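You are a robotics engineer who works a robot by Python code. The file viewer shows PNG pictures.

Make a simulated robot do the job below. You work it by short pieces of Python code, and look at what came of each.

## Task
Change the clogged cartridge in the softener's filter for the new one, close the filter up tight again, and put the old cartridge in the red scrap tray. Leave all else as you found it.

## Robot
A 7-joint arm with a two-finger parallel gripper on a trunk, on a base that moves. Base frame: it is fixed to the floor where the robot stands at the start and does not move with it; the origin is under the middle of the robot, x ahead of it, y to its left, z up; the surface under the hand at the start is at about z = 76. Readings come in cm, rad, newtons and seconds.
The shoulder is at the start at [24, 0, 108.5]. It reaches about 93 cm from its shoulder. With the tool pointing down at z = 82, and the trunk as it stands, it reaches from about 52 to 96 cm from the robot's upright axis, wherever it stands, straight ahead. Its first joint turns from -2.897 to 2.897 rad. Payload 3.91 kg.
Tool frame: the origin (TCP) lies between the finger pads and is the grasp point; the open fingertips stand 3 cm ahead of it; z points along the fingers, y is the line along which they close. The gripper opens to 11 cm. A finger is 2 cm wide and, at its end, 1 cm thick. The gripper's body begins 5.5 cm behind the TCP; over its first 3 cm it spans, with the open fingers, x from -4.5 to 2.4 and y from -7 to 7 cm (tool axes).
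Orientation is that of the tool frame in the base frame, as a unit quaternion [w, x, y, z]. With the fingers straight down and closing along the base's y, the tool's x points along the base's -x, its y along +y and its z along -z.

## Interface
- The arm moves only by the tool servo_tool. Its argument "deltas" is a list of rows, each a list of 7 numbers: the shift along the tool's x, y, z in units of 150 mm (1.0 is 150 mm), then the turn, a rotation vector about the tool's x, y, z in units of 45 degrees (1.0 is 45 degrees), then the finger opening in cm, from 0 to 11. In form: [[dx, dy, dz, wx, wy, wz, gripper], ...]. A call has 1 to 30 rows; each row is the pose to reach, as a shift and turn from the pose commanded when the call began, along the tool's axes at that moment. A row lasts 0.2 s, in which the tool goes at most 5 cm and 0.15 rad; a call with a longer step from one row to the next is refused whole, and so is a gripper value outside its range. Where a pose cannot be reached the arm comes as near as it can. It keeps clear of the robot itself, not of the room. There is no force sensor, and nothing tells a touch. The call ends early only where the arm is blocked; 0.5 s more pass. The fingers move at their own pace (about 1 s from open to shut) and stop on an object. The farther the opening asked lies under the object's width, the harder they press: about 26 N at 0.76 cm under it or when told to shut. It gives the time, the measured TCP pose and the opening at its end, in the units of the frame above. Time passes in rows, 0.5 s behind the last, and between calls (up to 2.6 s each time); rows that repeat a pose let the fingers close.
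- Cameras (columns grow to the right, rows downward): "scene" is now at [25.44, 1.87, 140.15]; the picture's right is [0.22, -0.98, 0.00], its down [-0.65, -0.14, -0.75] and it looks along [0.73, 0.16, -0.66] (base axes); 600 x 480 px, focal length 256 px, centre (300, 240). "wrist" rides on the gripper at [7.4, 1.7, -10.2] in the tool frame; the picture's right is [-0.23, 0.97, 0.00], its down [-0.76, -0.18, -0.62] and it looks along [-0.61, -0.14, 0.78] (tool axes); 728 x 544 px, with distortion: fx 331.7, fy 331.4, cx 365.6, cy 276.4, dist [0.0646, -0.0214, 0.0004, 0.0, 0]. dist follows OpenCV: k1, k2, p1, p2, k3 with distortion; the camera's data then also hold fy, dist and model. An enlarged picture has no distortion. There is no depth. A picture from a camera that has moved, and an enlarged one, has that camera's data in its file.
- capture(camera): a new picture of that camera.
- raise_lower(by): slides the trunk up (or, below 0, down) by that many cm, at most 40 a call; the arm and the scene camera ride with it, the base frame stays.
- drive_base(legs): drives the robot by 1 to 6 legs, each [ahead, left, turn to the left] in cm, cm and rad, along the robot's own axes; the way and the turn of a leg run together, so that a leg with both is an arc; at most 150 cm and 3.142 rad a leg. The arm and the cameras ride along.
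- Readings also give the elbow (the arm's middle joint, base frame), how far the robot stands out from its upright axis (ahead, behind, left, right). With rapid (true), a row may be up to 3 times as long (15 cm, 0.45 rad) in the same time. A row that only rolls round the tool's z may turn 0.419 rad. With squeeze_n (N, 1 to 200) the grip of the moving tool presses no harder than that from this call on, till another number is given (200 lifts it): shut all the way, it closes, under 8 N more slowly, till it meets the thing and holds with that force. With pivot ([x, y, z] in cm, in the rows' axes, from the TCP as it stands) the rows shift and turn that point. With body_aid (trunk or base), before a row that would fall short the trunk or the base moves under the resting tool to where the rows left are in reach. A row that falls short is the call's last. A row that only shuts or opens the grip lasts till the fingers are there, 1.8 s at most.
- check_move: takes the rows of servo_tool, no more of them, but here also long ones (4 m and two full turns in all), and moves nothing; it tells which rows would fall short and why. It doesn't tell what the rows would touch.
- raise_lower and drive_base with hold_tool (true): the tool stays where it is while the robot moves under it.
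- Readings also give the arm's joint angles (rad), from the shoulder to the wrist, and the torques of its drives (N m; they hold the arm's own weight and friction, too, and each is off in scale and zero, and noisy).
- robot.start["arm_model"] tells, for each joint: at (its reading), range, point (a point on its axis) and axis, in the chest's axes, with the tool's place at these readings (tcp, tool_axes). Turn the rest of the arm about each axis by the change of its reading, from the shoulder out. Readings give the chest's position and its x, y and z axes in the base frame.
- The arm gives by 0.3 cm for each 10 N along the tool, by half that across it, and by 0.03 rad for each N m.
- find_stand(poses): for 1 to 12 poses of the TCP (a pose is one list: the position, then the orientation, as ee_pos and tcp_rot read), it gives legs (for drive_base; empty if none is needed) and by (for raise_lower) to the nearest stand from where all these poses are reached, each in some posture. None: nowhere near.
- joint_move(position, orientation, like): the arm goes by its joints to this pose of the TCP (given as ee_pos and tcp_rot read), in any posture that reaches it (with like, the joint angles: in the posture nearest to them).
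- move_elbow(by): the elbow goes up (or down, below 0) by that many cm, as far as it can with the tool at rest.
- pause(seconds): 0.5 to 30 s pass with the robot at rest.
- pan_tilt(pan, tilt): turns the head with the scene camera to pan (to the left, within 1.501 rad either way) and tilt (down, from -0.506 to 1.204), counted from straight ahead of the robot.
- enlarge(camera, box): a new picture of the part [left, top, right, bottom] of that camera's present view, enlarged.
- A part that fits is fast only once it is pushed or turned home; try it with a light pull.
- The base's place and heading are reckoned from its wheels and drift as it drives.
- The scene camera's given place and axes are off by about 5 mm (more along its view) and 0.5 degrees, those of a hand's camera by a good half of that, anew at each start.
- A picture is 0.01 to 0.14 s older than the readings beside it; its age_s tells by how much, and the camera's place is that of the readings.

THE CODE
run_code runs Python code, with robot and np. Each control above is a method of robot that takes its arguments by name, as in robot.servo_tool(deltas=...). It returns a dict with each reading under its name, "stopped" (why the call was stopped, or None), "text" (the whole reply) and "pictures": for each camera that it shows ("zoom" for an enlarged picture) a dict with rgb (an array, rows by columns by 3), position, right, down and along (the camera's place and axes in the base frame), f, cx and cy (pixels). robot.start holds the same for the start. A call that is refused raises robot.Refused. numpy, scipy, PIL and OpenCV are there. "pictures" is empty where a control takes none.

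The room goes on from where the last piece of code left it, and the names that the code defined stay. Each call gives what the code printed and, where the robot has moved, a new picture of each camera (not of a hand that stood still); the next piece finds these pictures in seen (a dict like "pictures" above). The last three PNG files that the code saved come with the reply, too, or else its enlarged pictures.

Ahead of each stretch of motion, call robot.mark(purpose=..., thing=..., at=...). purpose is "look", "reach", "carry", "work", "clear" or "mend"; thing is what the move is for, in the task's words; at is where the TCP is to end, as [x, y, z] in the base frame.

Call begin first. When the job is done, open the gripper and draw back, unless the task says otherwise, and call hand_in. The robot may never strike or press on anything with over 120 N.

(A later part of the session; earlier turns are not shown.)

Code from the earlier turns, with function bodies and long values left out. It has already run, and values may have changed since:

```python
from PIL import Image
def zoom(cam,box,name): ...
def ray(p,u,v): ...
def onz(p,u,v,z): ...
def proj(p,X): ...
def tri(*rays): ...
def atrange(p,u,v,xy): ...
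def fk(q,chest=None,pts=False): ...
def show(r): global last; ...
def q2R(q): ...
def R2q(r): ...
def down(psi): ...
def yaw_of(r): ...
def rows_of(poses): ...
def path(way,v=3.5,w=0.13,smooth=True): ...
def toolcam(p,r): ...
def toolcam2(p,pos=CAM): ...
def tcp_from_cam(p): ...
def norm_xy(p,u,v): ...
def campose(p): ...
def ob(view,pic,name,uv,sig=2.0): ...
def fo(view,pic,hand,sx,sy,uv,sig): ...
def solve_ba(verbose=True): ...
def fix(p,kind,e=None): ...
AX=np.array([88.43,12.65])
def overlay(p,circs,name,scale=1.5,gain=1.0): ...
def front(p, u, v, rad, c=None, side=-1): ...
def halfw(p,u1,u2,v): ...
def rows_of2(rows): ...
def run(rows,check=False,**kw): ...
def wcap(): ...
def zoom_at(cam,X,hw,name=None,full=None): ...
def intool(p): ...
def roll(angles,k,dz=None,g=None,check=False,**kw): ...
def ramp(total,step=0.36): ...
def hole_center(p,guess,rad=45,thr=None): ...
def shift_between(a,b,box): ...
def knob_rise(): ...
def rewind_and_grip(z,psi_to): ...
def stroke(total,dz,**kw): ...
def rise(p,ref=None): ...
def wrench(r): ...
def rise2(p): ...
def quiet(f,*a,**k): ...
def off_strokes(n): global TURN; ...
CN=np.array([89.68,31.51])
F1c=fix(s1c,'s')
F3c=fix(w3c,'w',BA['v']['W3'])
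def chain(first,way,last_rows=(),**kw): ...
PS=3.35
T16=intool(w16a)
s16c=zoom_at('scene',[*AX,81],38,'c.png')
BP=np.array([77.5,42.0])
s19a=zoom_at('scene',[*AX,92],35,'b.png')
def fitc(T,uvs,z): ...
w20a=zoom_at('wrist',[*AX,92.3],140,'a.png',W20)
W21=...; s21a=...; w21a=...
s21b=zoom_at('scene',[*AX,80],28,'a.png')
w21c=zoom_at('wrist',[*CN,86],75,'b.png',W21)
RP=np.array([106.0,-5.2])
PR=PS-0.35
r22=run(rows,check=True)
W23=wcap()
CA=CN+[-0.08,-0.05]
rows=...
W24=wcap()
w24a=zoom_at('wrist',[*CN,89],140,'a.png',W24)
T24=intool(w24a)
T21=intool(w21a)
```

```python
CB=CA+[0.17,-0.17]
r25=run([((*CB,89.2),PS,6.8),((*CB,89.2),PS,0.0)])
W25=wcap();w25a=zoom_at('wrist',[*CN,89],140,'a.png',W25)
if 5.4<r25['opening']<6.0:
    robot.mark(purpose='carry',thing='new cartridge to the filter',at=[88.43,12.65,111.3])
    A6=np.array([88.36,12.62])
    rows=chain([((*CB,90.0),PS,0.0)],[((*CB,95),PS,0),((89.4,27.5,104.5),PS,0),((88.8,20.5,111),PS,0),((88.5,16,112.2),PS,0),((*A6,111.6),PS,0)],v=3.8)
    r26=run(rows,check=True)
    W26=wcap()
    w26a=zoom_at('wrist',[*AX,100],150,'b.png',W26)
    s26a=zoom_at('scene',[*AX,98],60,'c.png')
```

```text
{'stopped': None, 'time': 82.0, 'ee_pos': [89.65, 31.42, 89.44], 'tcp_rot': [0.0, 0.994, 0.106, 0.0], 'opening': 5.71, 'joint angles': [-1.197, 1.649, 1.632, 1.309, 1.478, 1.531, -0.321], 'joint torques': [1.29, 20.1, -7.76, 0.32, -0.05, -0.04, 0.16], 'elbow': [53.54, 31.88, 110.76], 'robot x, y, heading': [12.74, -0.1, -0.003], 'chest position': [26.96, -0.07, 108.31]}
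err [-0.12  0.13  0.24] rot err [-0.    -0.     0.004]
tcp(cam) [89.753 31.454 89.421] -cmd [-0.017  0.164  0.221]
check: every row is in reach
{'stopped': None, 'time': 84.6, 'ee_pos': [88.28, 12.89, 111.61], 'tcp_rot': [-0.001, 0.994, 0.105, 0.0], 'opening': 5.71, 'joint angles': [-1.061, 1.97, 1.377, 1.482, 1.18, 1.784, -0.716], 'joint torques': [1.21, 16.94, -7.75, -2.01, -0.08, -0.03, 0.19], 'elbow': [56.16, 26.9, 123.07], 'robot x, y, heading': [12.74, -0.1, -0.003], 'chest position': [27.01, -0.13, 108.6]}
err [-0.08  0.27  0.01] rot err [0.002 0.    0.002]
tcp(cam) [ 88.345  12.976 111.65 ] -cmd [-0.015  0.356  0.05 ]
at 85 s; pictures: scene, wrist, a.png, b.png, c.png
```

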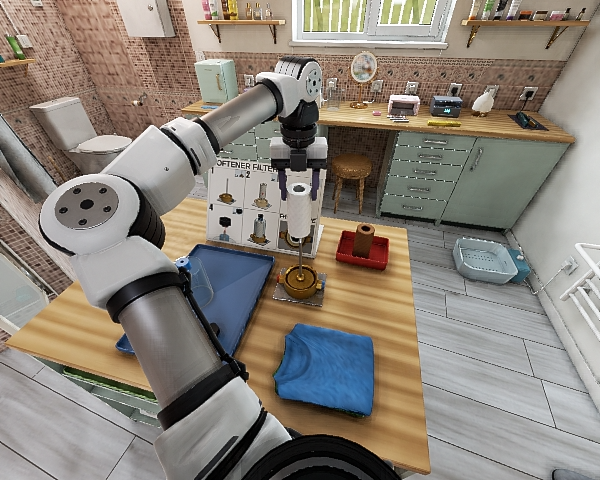

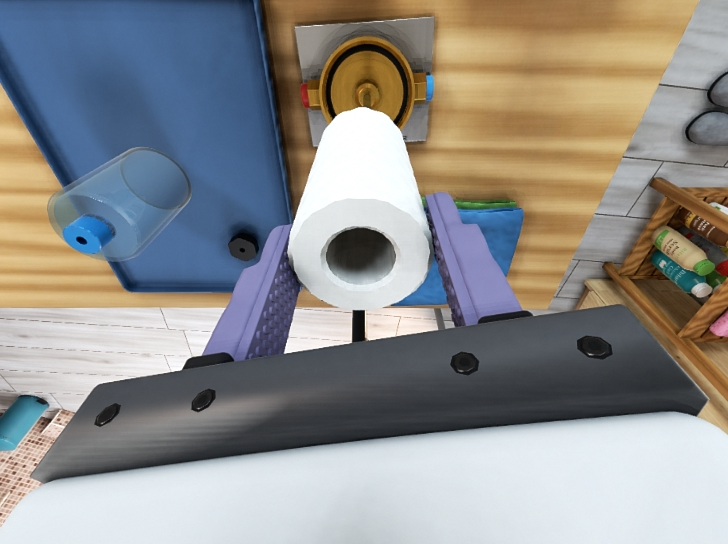

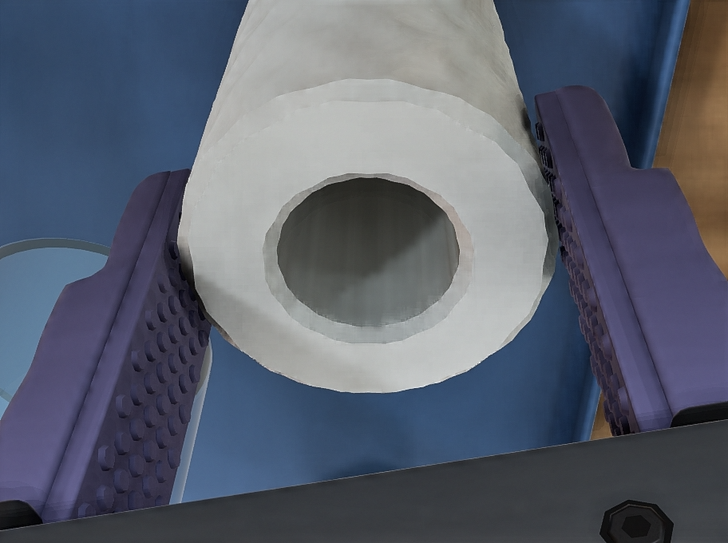

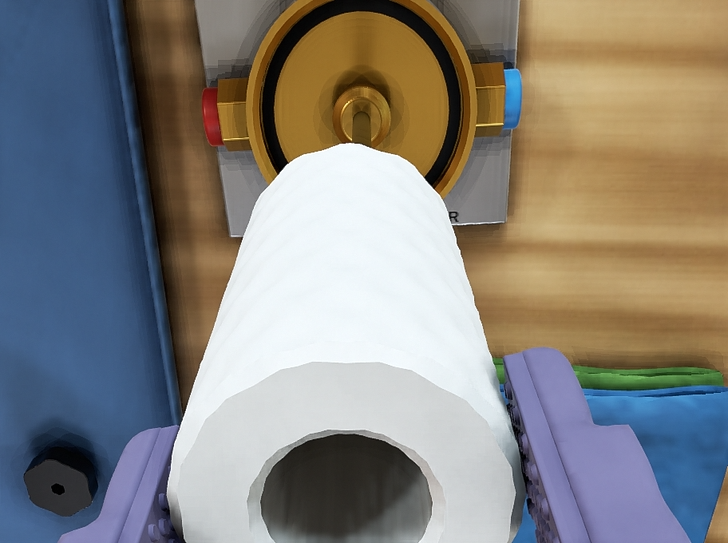

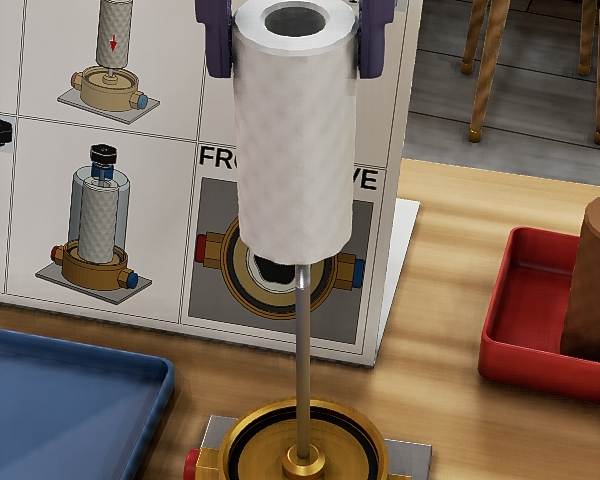

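```python
print('spigot top',atrange(s21b,308,215,AX),'floor',atrange(s21b,307,250,AX))
A6=np.array([88.30,12.60])
robot.mark(purpose='work',thing='new cartridge: onto the rod and spigot',at=[88.43,12.65,92.9])
zs=[110.6,109,106.6,103.6,100.4,97.6,95.6,94.6]
r27=run([((*A6,z),PS,0.0) for z in zs])
W27=wcap()
w27a=zoom_at('wrist',[*AX,90],150,'a.png',W27)
s27a=zoom_at('scene',[*AX,87],48,'b.png')
```

```text
spigot top [88.42  12.694 81.316] floor [88.414 12.725 79.789]
{'stopped': None, 'time': 86.6, 'ee_pos': [88.41, 12.7, 94.76], 'tcp_rot': [0.0, 0.994, 0.106, 0.001], 'opening': 5.71, 'joint angles': [-1.1, 1.768, 1.58, 1.679, 1.374, 1.539, -0.791], 'joint torques': [1.4, 17.69, -8.57, -0.45, 0.02, -0.02, 0.13], 'elbow': [56.26, 29.83, 115.81], 'robot x, y, heading': [12.74, -0.1, -0.003], 'chest position': [27.01, -0.12, 108.6]}
err [0.11 0.1  0.16] rot err [ 0.    -0.002  0.004]
tcp(cam) [88.375 12.839 94.742] -cmd [0.075 0.239 0.142]
at 87 s; pictures: scene, wrist, a.png, b.png
```

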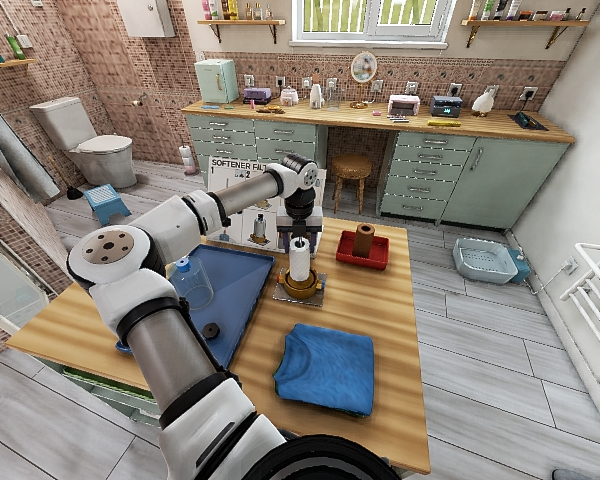

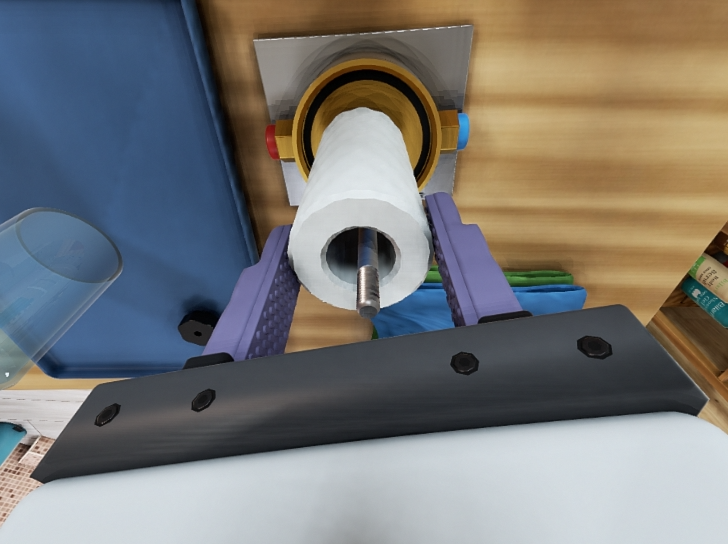

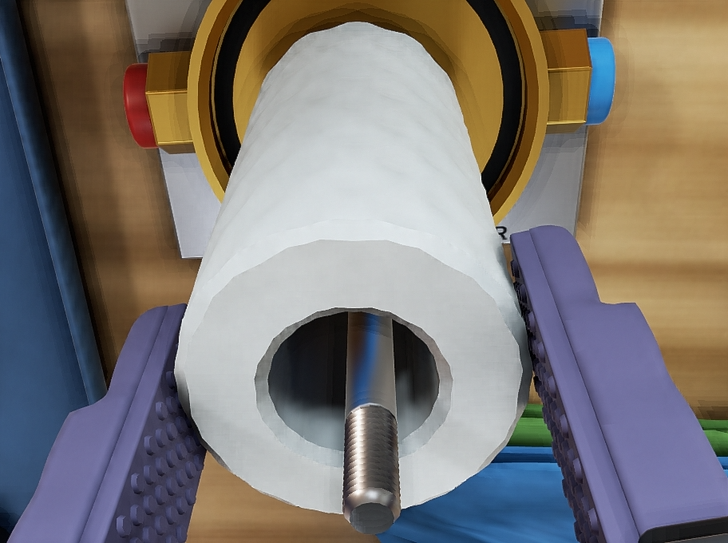

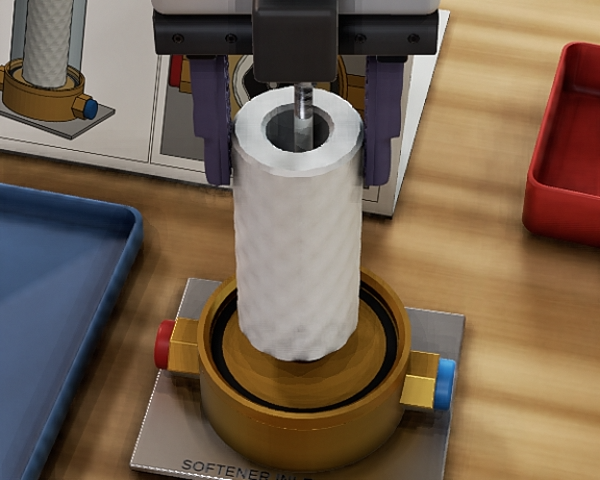

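```python
T27=intool(w27a)
for z in (0.45,0.6): print('cart',z,fitc(T27,[(255,385),(453,385),(354,307),(290,450),(420,448)],z))
for z in (-2.5,-2.35,-2.2): print('rod',z,onz(T27,371.5,518,z))
print('scene: cart top',halfw(s27a,231,364,135),'bottom',halfw(s27a,238,358,320),'rod',halfw(s27a,295,313,110))
```

```text
cart 0.45 [0.052 0.002 1.59 ]
cart 0.6 [-0.054 -0.025  1.613]
rod -2.5 [ 0.128  0.296 -2.5  ]
rod -2.35 [-0.017  0.264 -2.35 ]
rod -2.2 [-0.163  0.231 -2.2  ]
scene: cart top [np.float64(-3.182526137958783), np.float64(2.53439574099164)] bottom [np.float64(-3.2413583664697607), np.float64(2.5211004616804478)] rod [np.float64(-0.42445343991135653), np.float64(0.3396932041339594)]
at 87 s; pictures: none, as the robot has not moved
```

```python
A7=np.array([88.35,12.33])
zs=[94.5,94.1,93.6,93.1,92.7,92.4,92.15,92.15]
r28=run([((*A7,z),PS,0.0) for z in zs])
W28=wcap()
w28a=zoom_at('wrist',[*AX,90],150,'a.png',W28)
s28a=zoom_at('scene',[*AX,87],48,'b.png')
```

```text
{'stopped': None, 'time': 88.3, 'ee_pos': [88.35, 12.51, 92.86], 'tcp_rot': [0.001, 0.994, 0.105, 0.001], 'opening': 5.71, 'joint angles': [-1.091, 1.745, 1.607, 1.686, 1.4, 1.513, -0.799], 'joint torques': [2.34, 13.33, -3.5, 0.92, -0.13, -0.22, 0.06], 'elbow': [56.54, 29.89, 114.65], 'robot x, y, heading': [12.74, -0.1, -0.003], 'chest position': [26.91, -0.13, 108.59]}
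err [0.   0.18 0.71] rot err [-0.002 -0.002  0.002]
tcp(cam) [88.39  12.599 92.934] -cmd [0.04  0.269 0.784]
at 88 s; pictures: scene, wrist, a.png, b.png
```

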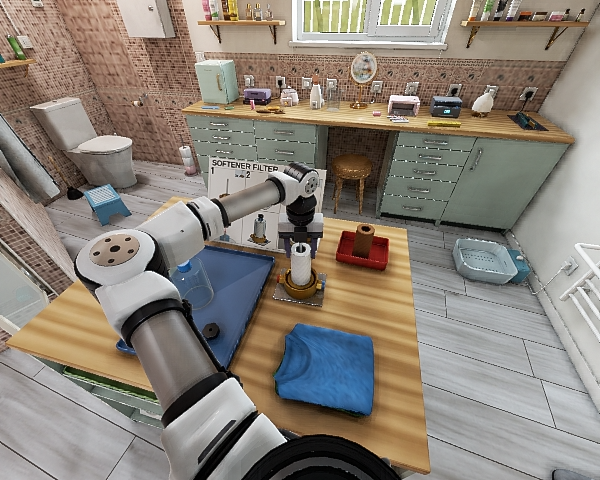

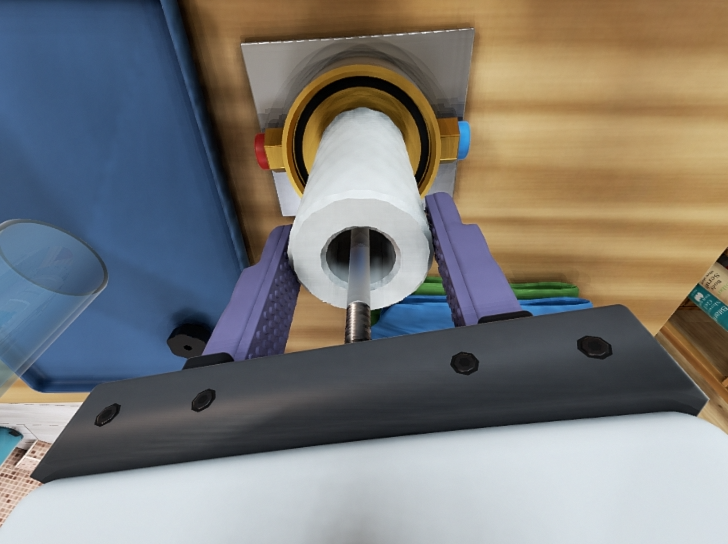

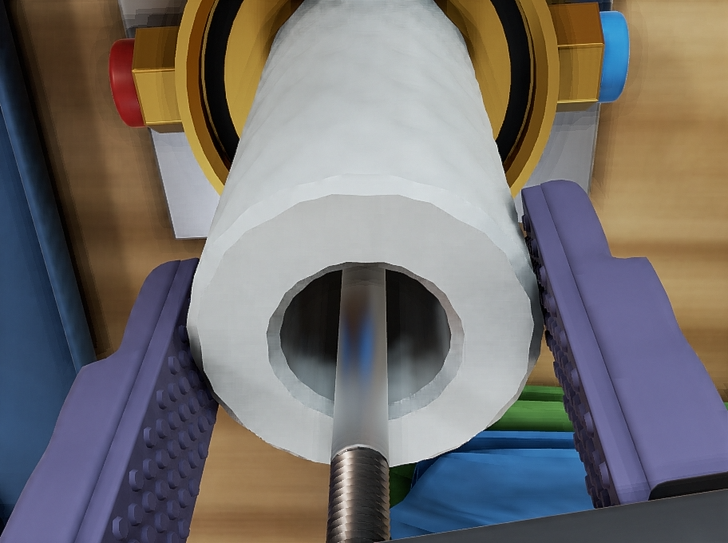

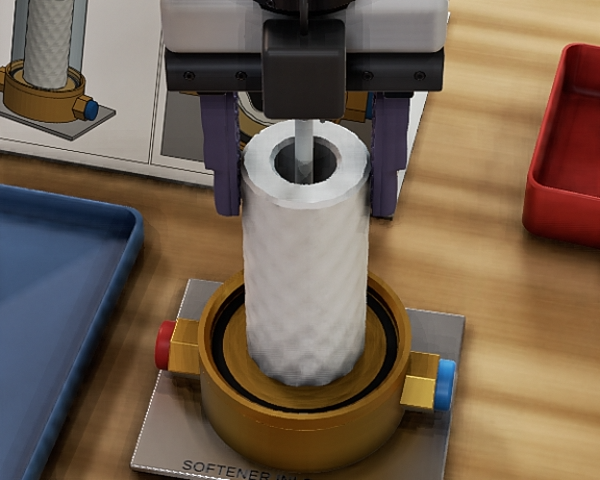

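```python
s28b=zoom_at('scene',[*AX,92],35,None)
s28c=zoom_at('scene',[*AX,81],38,None)
Image.fromarray(np.hstack([s19a['rgb'][150:400,180:430],s28b['rgb'][150:400,180:430]])).resize((1250,625),Image.BICUBIC).save('a.png')
Image.fromarray(np.hstack([s16c['rgb'][170:420,180:430],s28c['rgb'][170:420,180:430]])).resize((1250,625),Image.BICUBIC).save('b.png')
print([(p['cx'],p['cy'],p['position']) for p in (s19a,s28b,s16c,s28c)])
print('bg shift',shift_between(s19a,s28b,(440,400,540,460)),shift_between(s16c,s28c,(100,380,400,460)))
```

```text
[(300.0, 154.3, array([ 39.053,   1.961, 140.792])), (300.0, 154.3, array([ 38.932,   1.951, 140.883])), (300.0, -36.3, array([ 39.063,   1.961, 140.722])), (300.0, -44.2, array([ 38.932,   1.951, 140.883]))]
bg shift (array([-0.094,  1.629], dtype=float32), 0.9813621044158936) (array([ 0.006, -5.927], dtype=float32), 0.9843054413795471)
at 88 s; pictures: a.png, b.png
```

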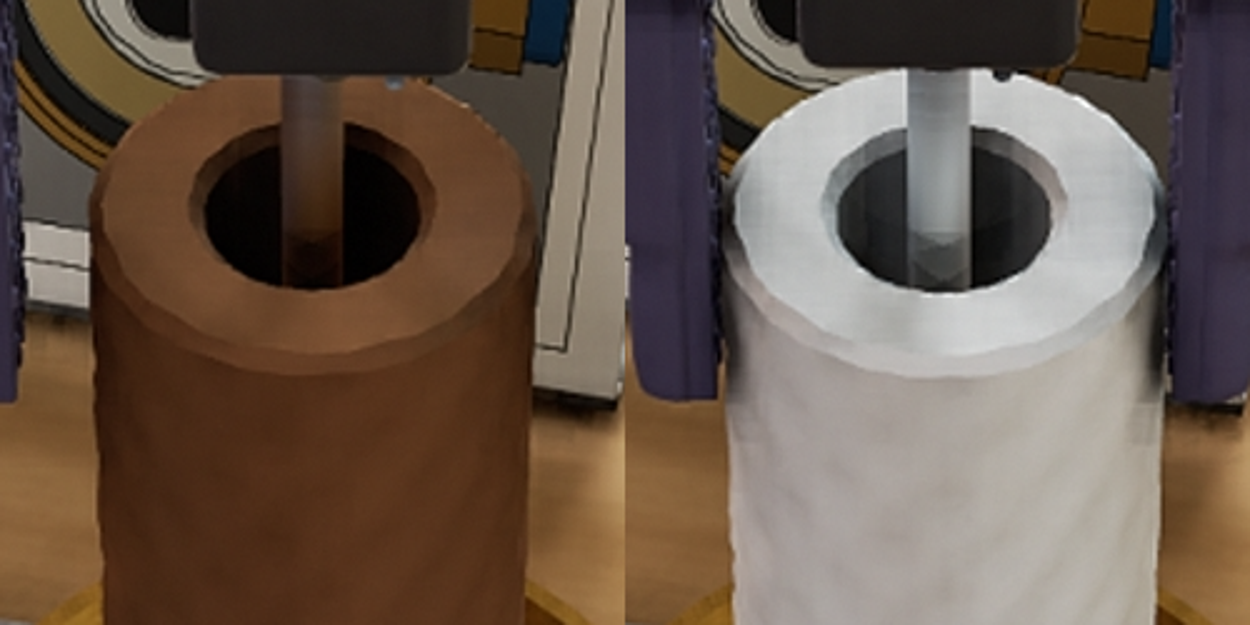

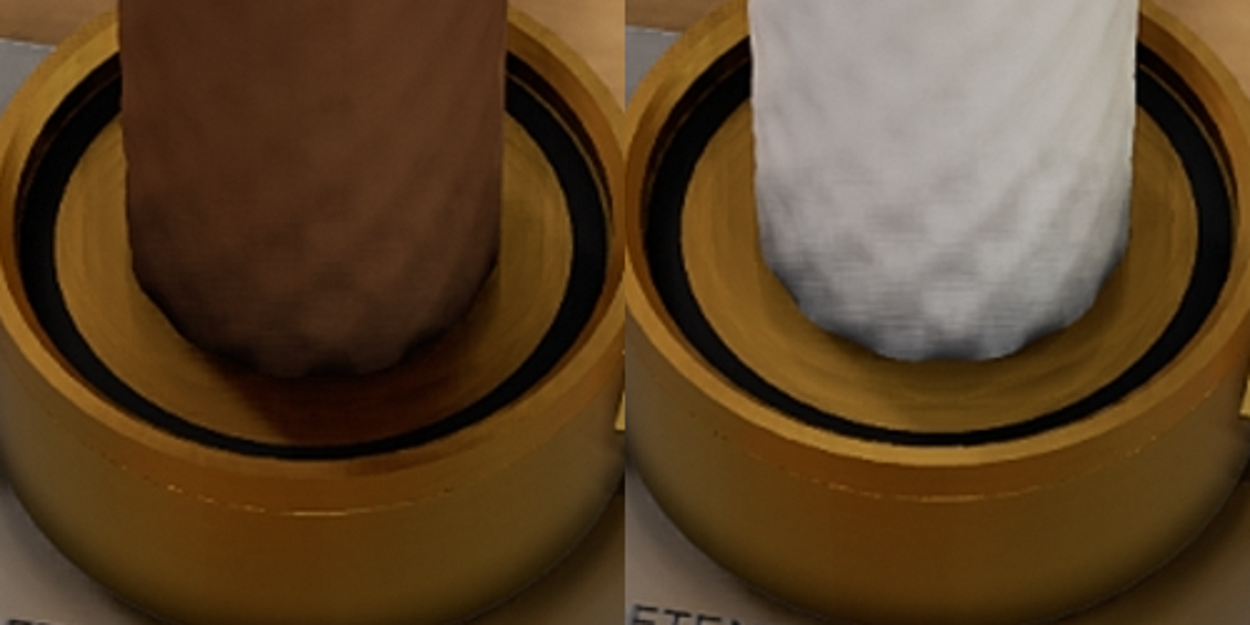

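```python
robot.mark(purpose='work',thing='new cartridge: light pull check',at=[88.43,12.65,93.1])
r29=run([((*A7,92.7),PS,0.0),((*A7,93.05),PS,0.0)])
W29=wcap()
s29b=zoom_at('scene',[*AX,92],35,None)
s29c=zoom_at('scene',[*AX,81],38,None)
print([(p['cx'],p['cy']) for p in (s28b,s29b,s28c,s29c)])
print('bg',shift_between(s28b,s29b,(440,400,540,460)),'top',shift_between(s28b,s29b,(250,240,360,310)))
print('bg',shift_between(s28c,s29c,(100,380,400,460)),'bottom',shift_between(s28c,s29c,(260,270,350,322)))
Image.fromarray(np.hstack([s28c['rgb'][170:420,180:430],s29c['rgb'][170:420,180:430]])).resize((1250,625),Image.BICUBIC).save('b.png')
```

```text
{'stopped': None, 'time': 89.1, 'ee_pos': [88.2, 12.49, 93.12], 'tcp_rot': [0.0, 0.994, 0.105, 0.0], 'opening': 5.71, 'joint angles': [-1.094, 1.752, 1.602, 1.689, 1.395, 1.518, -0.801], 'joint torques': [1.74, 17.38, -8.48, -0.71, -0.08, 0.08, 0.18], 'elbow': [56.48, 29.58, 114.87], 'robot x, y, heading': [12.74, -0.1, -0.003], 'chest position': [26.99, -0.07, 108.49]}
err [-0.15  0.16  0.07] rot err [-0.    -0.     0.002]
tcp(cam) [88.379 12.557 93.085] -cmd [0.029 0.227 0.035]
[(300.0, 154.3), (300.0, 154.3), (300.0, -44.2), (300.0, -44.2)]
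bg (array([-0.076, -1.393], dtype=float32), 0.9849356412887573) top (array([-0.293, -4.15 ], dtype=float32), 0.997935950756073)
bg (array([-1.134, -0.945], dtype=float32), 0.9985972046852112) bottom (array([-1.684, -0.772], dtype=float32), 0.9887133240699768)
at 89 s; pictures: scene, wrist, b.png
```

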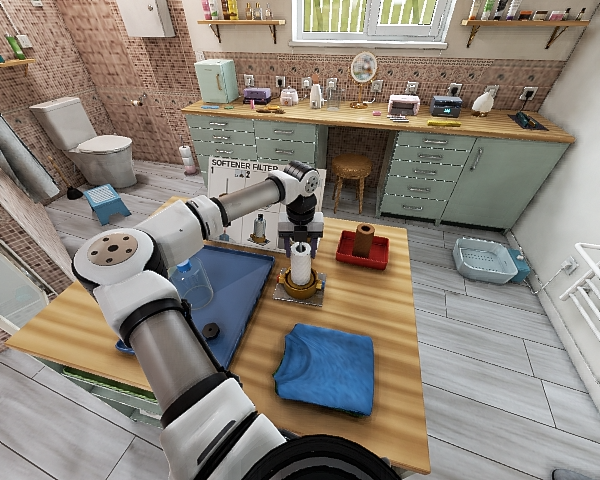

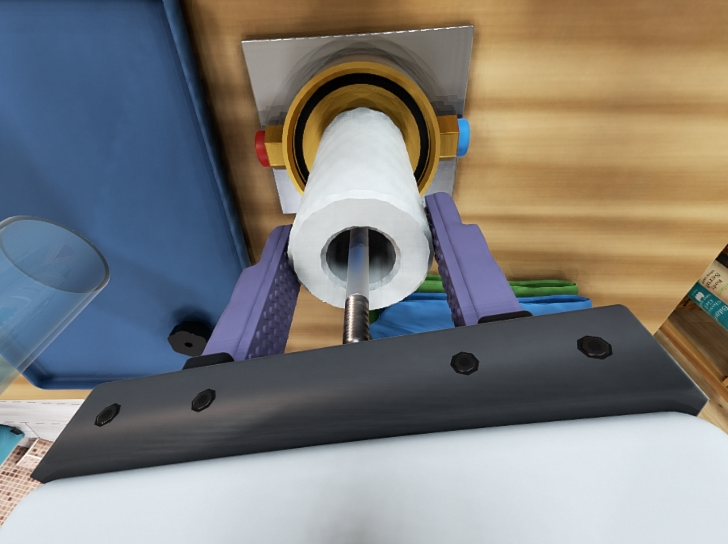

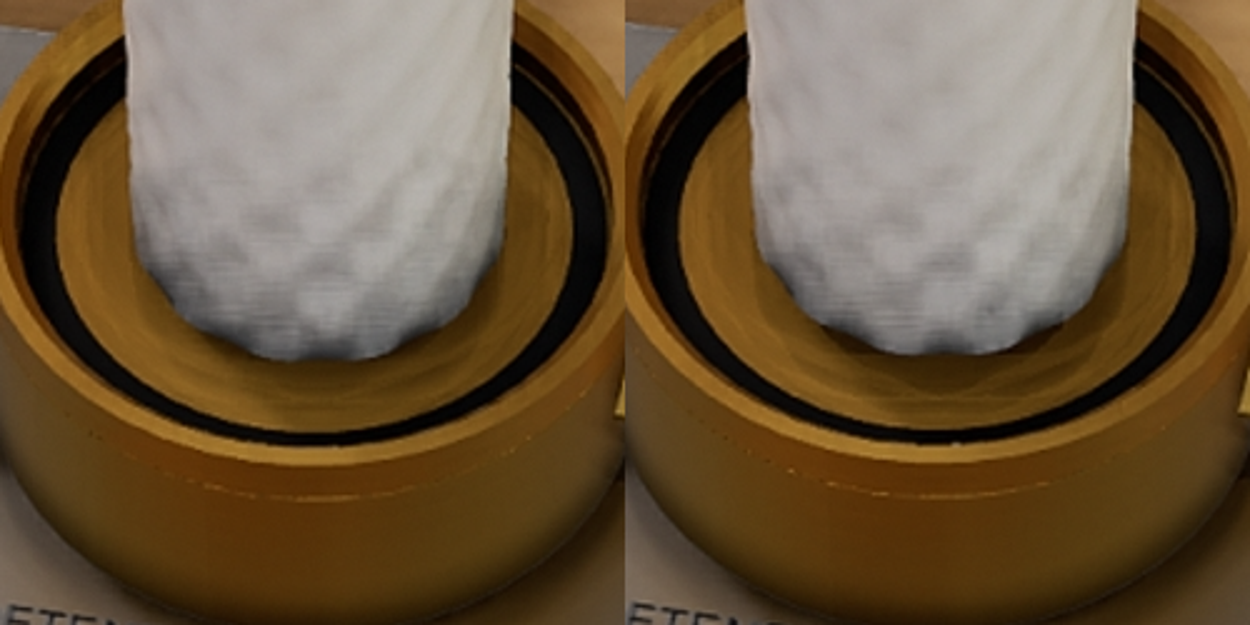

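```python
robot.mark(purpose='work',thing='new cartridge: press home',at=[88.43,12.65,92.8])
A8=np.array([88.37,12.40])
zs=[93.9,94.5,94.2,93.5,92.9,92.4,92.0,91.65,91.65]
r30=run([((*A8,z),PS,0.0) for z in zs])
W30=wcap()
w30a=zoom_at('wrist',[*AX,90],150,'a.png',W30)
s30b=zoom_at('scene',[*AX,92],35,None)
s30c=zoom_at('scene',[*AX,81],38,None)
print([(p['cx'],p['cy']) for p in (s28b,s30b,s28c,s30c)])
print('bg',shift_between(s28b,s30b,(440,400,540,460)),'top',shift_between(s28b,s30b,(250,240,360,310)))
Image.fromarray(np.hstack([s28c['rgb'][170:420,180:430],s30c['rgb'][170:420,180:430]])).resize((1250,625),Image.BICUBIC).save('b.png')
```

```text
{'stopped': None, 'time': 90.9, 'ee_pos': [88.38, 12.42, 92.83], 'tcp_rot': [0.001, 0.994, 0.105, 0.001], 'opening': 5.71, 'joint angles': [-1.089, 1.745, 1.609, 1.681, 1.398, 1.511, -0.796], 'joint torques': [2.11, 10.9, -0.87, 0.62, 0.4, -0.74, 0.08], 'elbow': [56.5, 29.45, 114.28], 'robot x, y, heading': [12.74, -0.1, -0.003], 'chest position': [26.8, -0.15, 108.6]}
err [0.01 0.02 1.18] rot err [-0.002 -0.002  0.002]
tcp(cam) [88.504 12.573 92.943] -cmd [0.134 0.173 1.293]
[(300.0, 154.3), (300.0, 154.3), (300.0, -44.2), (300.0, -44.2)]
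bg (array([-0.113,  0.544], dtype=float32), 0.9875735640525818) top (array([-0.188, -0.058], dtype=float32), 0.9995593428611755)
at 91 s; pictures: scene, wrist, a.png, b.png
```

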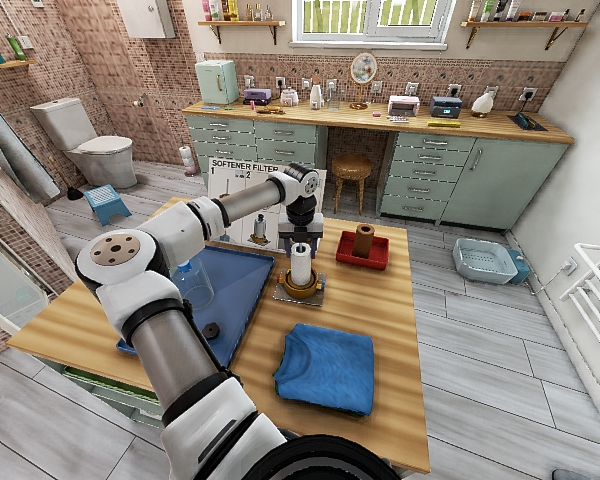

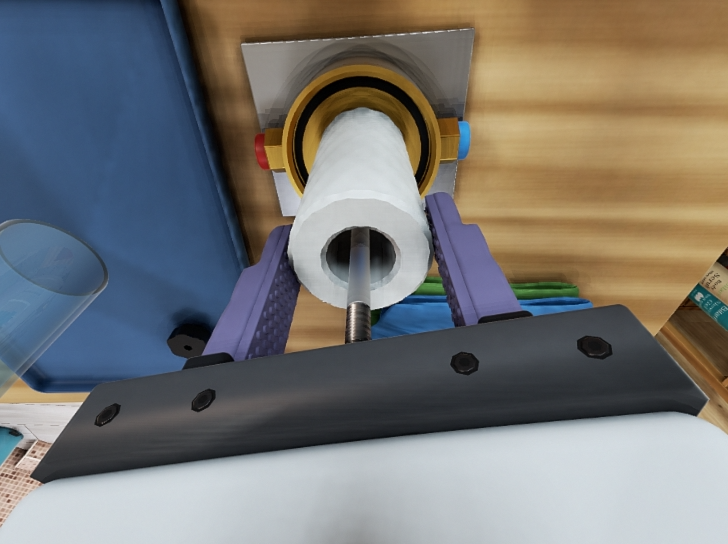

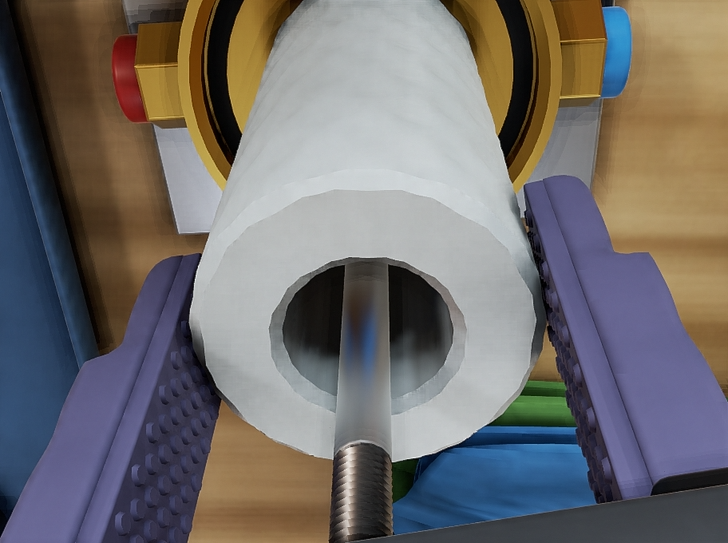

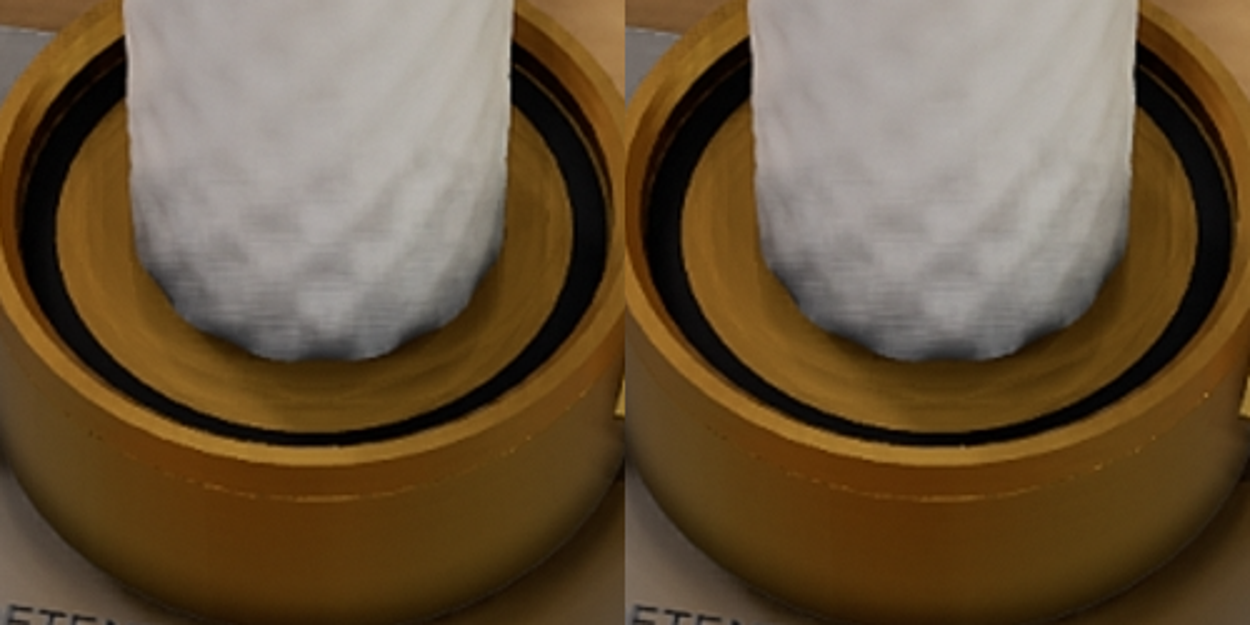

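```python
robot.mark(purpose='clear',thing='new cartridge',at=[88.43,12.65,101])
r31=run([((*A8,92.3),PS,0.0),((*A8,92.65),PS,0.0),((*A8,92.65),PS,7.6)])
W31=wcap();w31a=zoom_at('wrist',[*AX,90],150,'c.png',W31)
BC=np.array([77.72,42.0])
robot.mark(purpose='reach',thing='filter bowl',at=[77.75,42.08,93.65])
rows=chain([((*A8,94.3),PS,7.6)],[((*A8,101.3),PS,7.6),((86,19,102.6),PS,7.0),((80,35.5,101),PS,6.0),((*BC,97.8),PS,6.0),((*BC,93.5),PS,6.0)],v=3.8)
rows=[(p,a,(7.6 if g>6.9 else 6.0)) for p,a,g in rows]
r32=run(rows,check=True)
W32=wcap()
w32a=zoom_at('wrist',[*BC,92.2],110,'a.png',W32)
s32a=zoom_at('scene',[*AX,87],55,'b.png')
```

```text
{'stopped': None, 'time': 91.8, 'ee_pos': [88.44, 12.66, 92.83], 'tcp_rot': [-0.001, 0.995, 0.104, -0.001], 'opening': 7.64, 'joint angles': [-1.091, 1.751, 1.611, 1.686, 1.4, 1.513, -0.799], 'joint torques': [1.79, 17.63, -7.83, -0.01, 0.06, -0.08, 0.11], 'elbow': [56.67, 29.65, 114.74], 'robot x, y, heading': [12.75, -0.1, -0.003], 'chest position': [27.12, -0.12, 108.49]}
err [0.07 0.26 0.18] rot err [ 0.002  0.002 -0.   ]
tcp(cam) [88.304 12.671 92.862] -cmd [-0.066  0.271  0.212]
check: every row is in reach
{'stopped': None, 'time': 95.1, 'ee_pos': [77.6, 42.15, 93.86], 'tcp_rot': [-0.001, 0.995, 0.104, 0.0], 'opening': 5.95, 'joint angles': [-1.531, 1.698, 1.567, 1.438, 1.447, 1.59, -0.119], 'joint torques': [1.17, 19.0, -7.91, 0.26, 0.07, -0.11, 0.08], 'elbow': [42.2, 35.43, 113.0], 'robot x, y, heading': [12.74, -0.1, -0.003], 'chest position': [27.12, -0.12, 108.45]}
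err [-0.12  0.15  0.36] rot err [ 0.002  0.    -0.   ]
tcp(cam) [77.616 42.182 93.787] -cmd [-0.104  0.182  0.287]
at 95 s; pictures: scene, wrist, c.png, a.png, b.png
```

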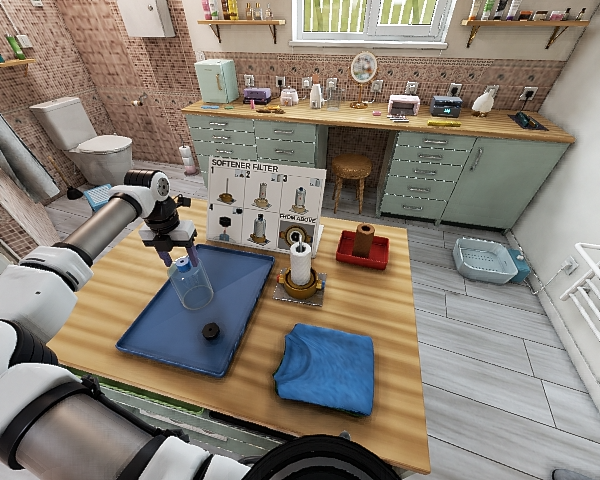

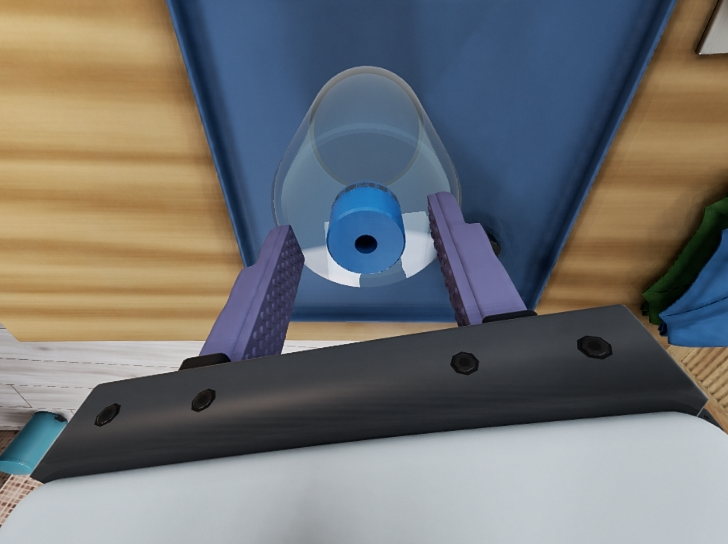

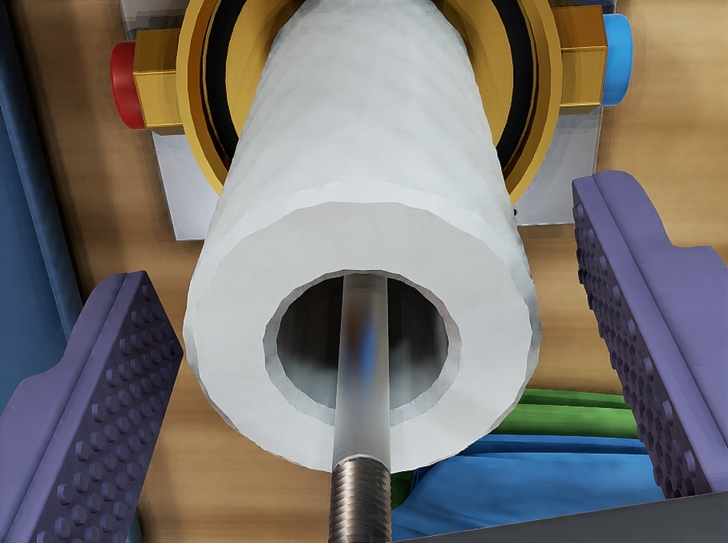

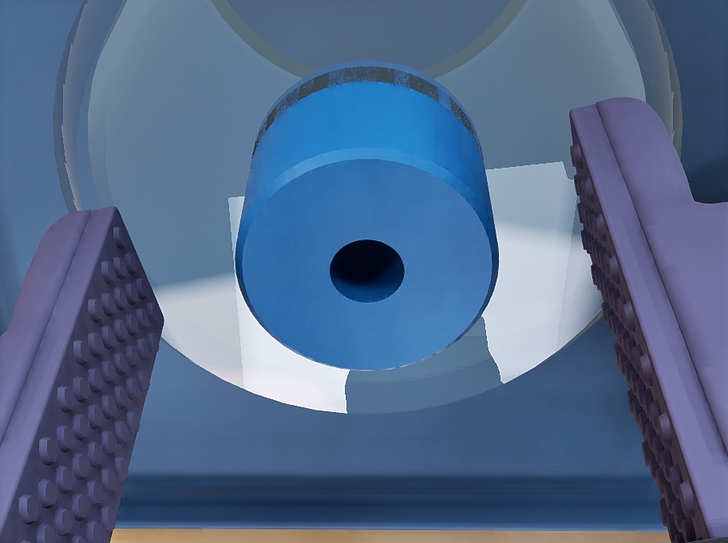

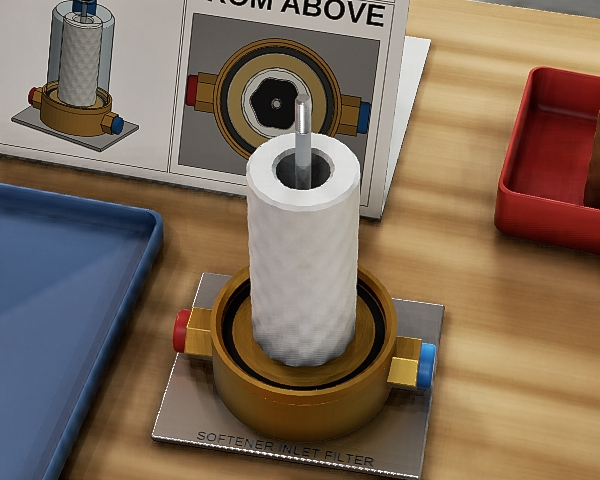

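```python
T32=intool(w32a)
k=onz(T32,367,270.5,1.6);print('hole',k,fitc(T32,[(242,262),(492,262),(367,159),(367,369)],1.6))
sh=down(PS).apply([k[0]-0.05,k[1],0])[:2];print(sh)
BD=BC+sh
r33=run([((*BD,93.33),PS,4.4),((*BD,93.33),PS,0.0)])
W33=wcap();w33a=zoom_at('wrist',[*BC,92.2],110,'a.png',W33)
if 3.1<r33['opening']<3.5:
    robot.mark(purpose='carry',thing='filter bowl onto the filter',at=[88.43,12.65,116])
    A9=np.array([88.33,12.45])
    rows=chain([((*BD,94.2),PS,0.0)],[((*BD,100),PS,0),((78.6,39,108),PS,0),((82,28,114.6),PS,0),((86.5,17.5,116.4),PS,0),((*A9,115.8),PS,0)],v=3.6)
    r34=run(rows,check=True)
    W34=wcap()
    w34a=zoom_at('wrist',[*AX,105],140,'b.png',W34)
    s34a=zoom_at('scene',[*AX,102],60,'c.png')
```

```text
hole [0.062 0.209 1.6  ] [0.05  0.206 1.572]
[ 0.056 -0.202]
{'stopped': None, 'time': 96.3, 'ee_pos': [77.59, 42.04, 93.57], 'tcp_rot': [-0.001, 0.995, 0.104, -0.001], 'opening': 3.33, 'joint angles': [-1.531, 1.696, 1.569, 1.442, 1.449, 1.588, -0.124], 'joint torques': [1.61, 19.08, -8.05, 0.1, -0.08, -0.03, 0.13], 'elbow': [41.9, 35.4, 112.91], 'robot x, y, heading': [12.74, -0.1, -0.003], 'chest position': [27.12, -0.12, 108.45]}
err [-0.186  0.242  0.24 ] rot err [ 0.002  0.002 -0.   ]
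tcp(cam) [77.622 41.941 93.57 ] -cmd [-0.154  0.144  0.24 ]
check: every row is in reach
{'stopped': None, 'time': 99.8, 'ee_pos': [88.26, 12.43, 115.91], 'tcp_rot': [-0.001, 0.995, 0.104, -0.001], 'opening': 3.33, 'joint angles': [-1.04, 2.054, 1.377, 1.403, 1.114, 1.82, -0.681], 'joint torques': [1.4, 17.06, -7.28, -2.73, 0.06, -0.11, 0.2], 'elbow': [55.9, 25.22, 125.91], 'robot x, y, heading': [12.74, -0.1, -0.003], 'chest position': [26.94, -0.08, 108.55]}
err [-0.07 -0.02  0.11] rot err [ 0.002  0.002 -0.   ]
tcp(cam) [ 88.122  12.409 115.983] -cmd [-0.208 -0.041  0.183]
at 100 s; pictures: scene, wrist, a.png, b.png, c.png
```

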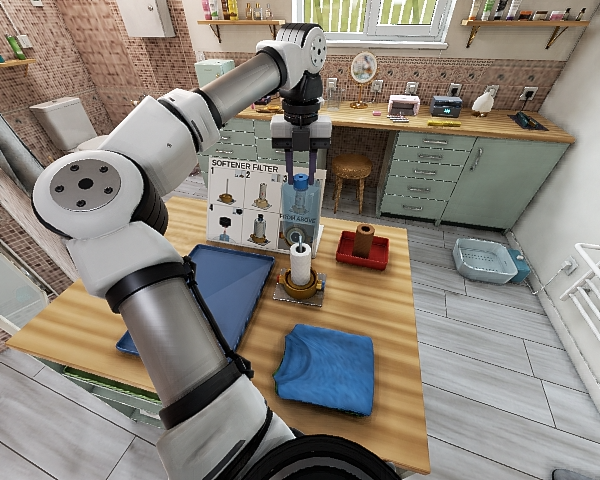

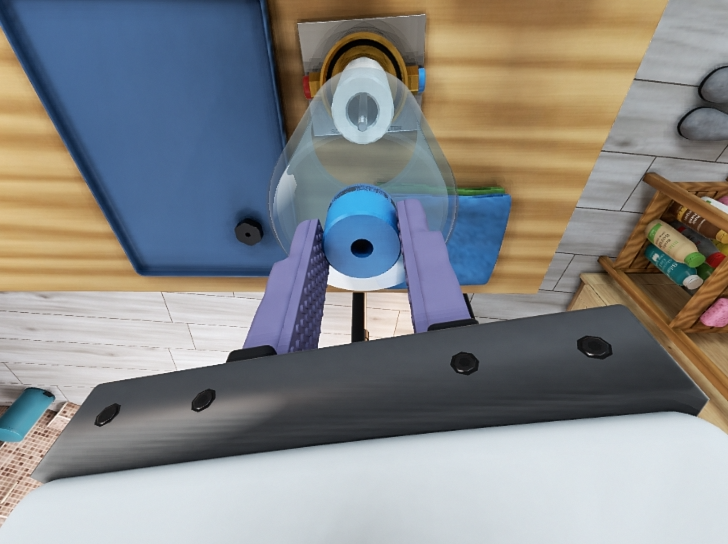

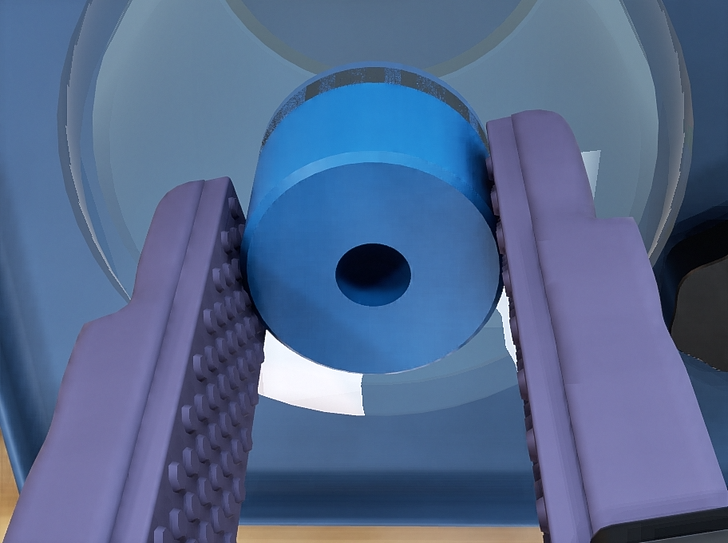

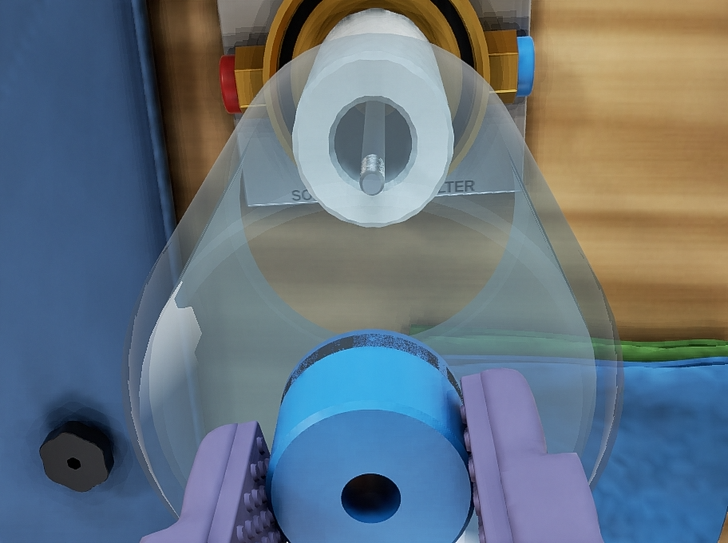

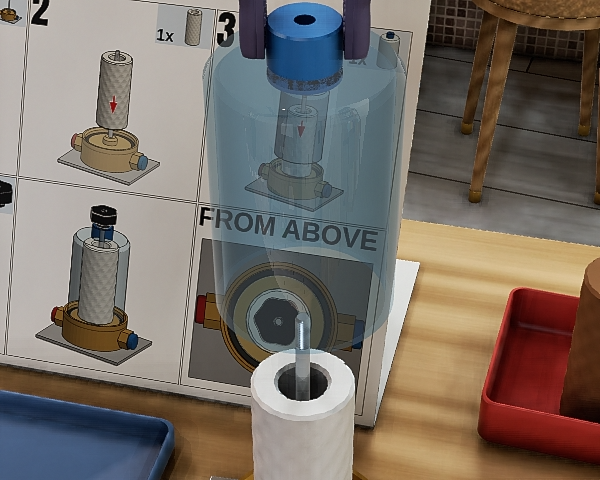

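```python
T34=intool(w34a);T33=intool(w33a)
for z in (1.3,1.45): print(z,'hole',onz(T34,371,498,z),fitc(T33,[(247,266),(499,266),(373,163),(373,373)],z))
print('bottom inner now',fitc(T34,[(239,185),(515,185),(285,298),(470,298)],17.1),'before',fitc(T16,[(234,178),(511,178),(280,290),(468,287)],17.1))
print('rod in tool',onz(T34,372,183,115.95-97.12))
robot.mark(purpose='work',thing='filter bowl: lower onto the rod',at=[88.43,12.65,101.7])
A10=np.array([88.40,12.52])
zs=[114.8,112.8,110,107,104.4,102.6,101.6]
r35=run([((*A10,z),PS,0.0) for z in zs])
W35=wcap()
w35a=zoom_at('wrist',[*AX,92],130,'a.png',W35)
s35a=zoom_at('scene',[*AX,97.5],25,'b.png')
s35b=zoom_at('scene',[*AX,84],40,'c.png')
```

```text
1.3 hole [0.093 0.046 1.3  ] [0.078 0.04  1.56 ]
1.45 hole [-0.004  0.021  1.45 ] [-0.019  0.016  1.581]
bottom inner now [0.017 0.067 4.109] before [0.044 0.086 4.12 ]
rod in tool [ 0.212 -0.058 18.83 ]
{'stopped': None, 'time': 101.7, 'ee_pos': [88.24, 12.6, 101.65], 'tcp_rot': [-0.001, 0.995, 0.104, 0.0], 'opening': 3.33, 'joint angles': [-1.096, 1.887, 1.517, 1.635, 1.255, 1.602, -0.764], 'joint torques': [1.22, 17.37, -8.71, -1.61, -0.04, 0.07, 0.15], 'elbow': [55.96, 28.55, 120.16], 'robot x, y, heading': [12.74, -0.1, -0.003], 'chest position': [26.95, -0.08, 108.55]}
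err [-0.16  0.08  0.05] rot err [ 0.002  0.    -0.   ]
tcp(cam) [ 88.103  12.575 101.769] -cmd [-0.297  0.055  0.169]
at 102 s; pictures: scene, wrist, a.png, b.png, c.png
```

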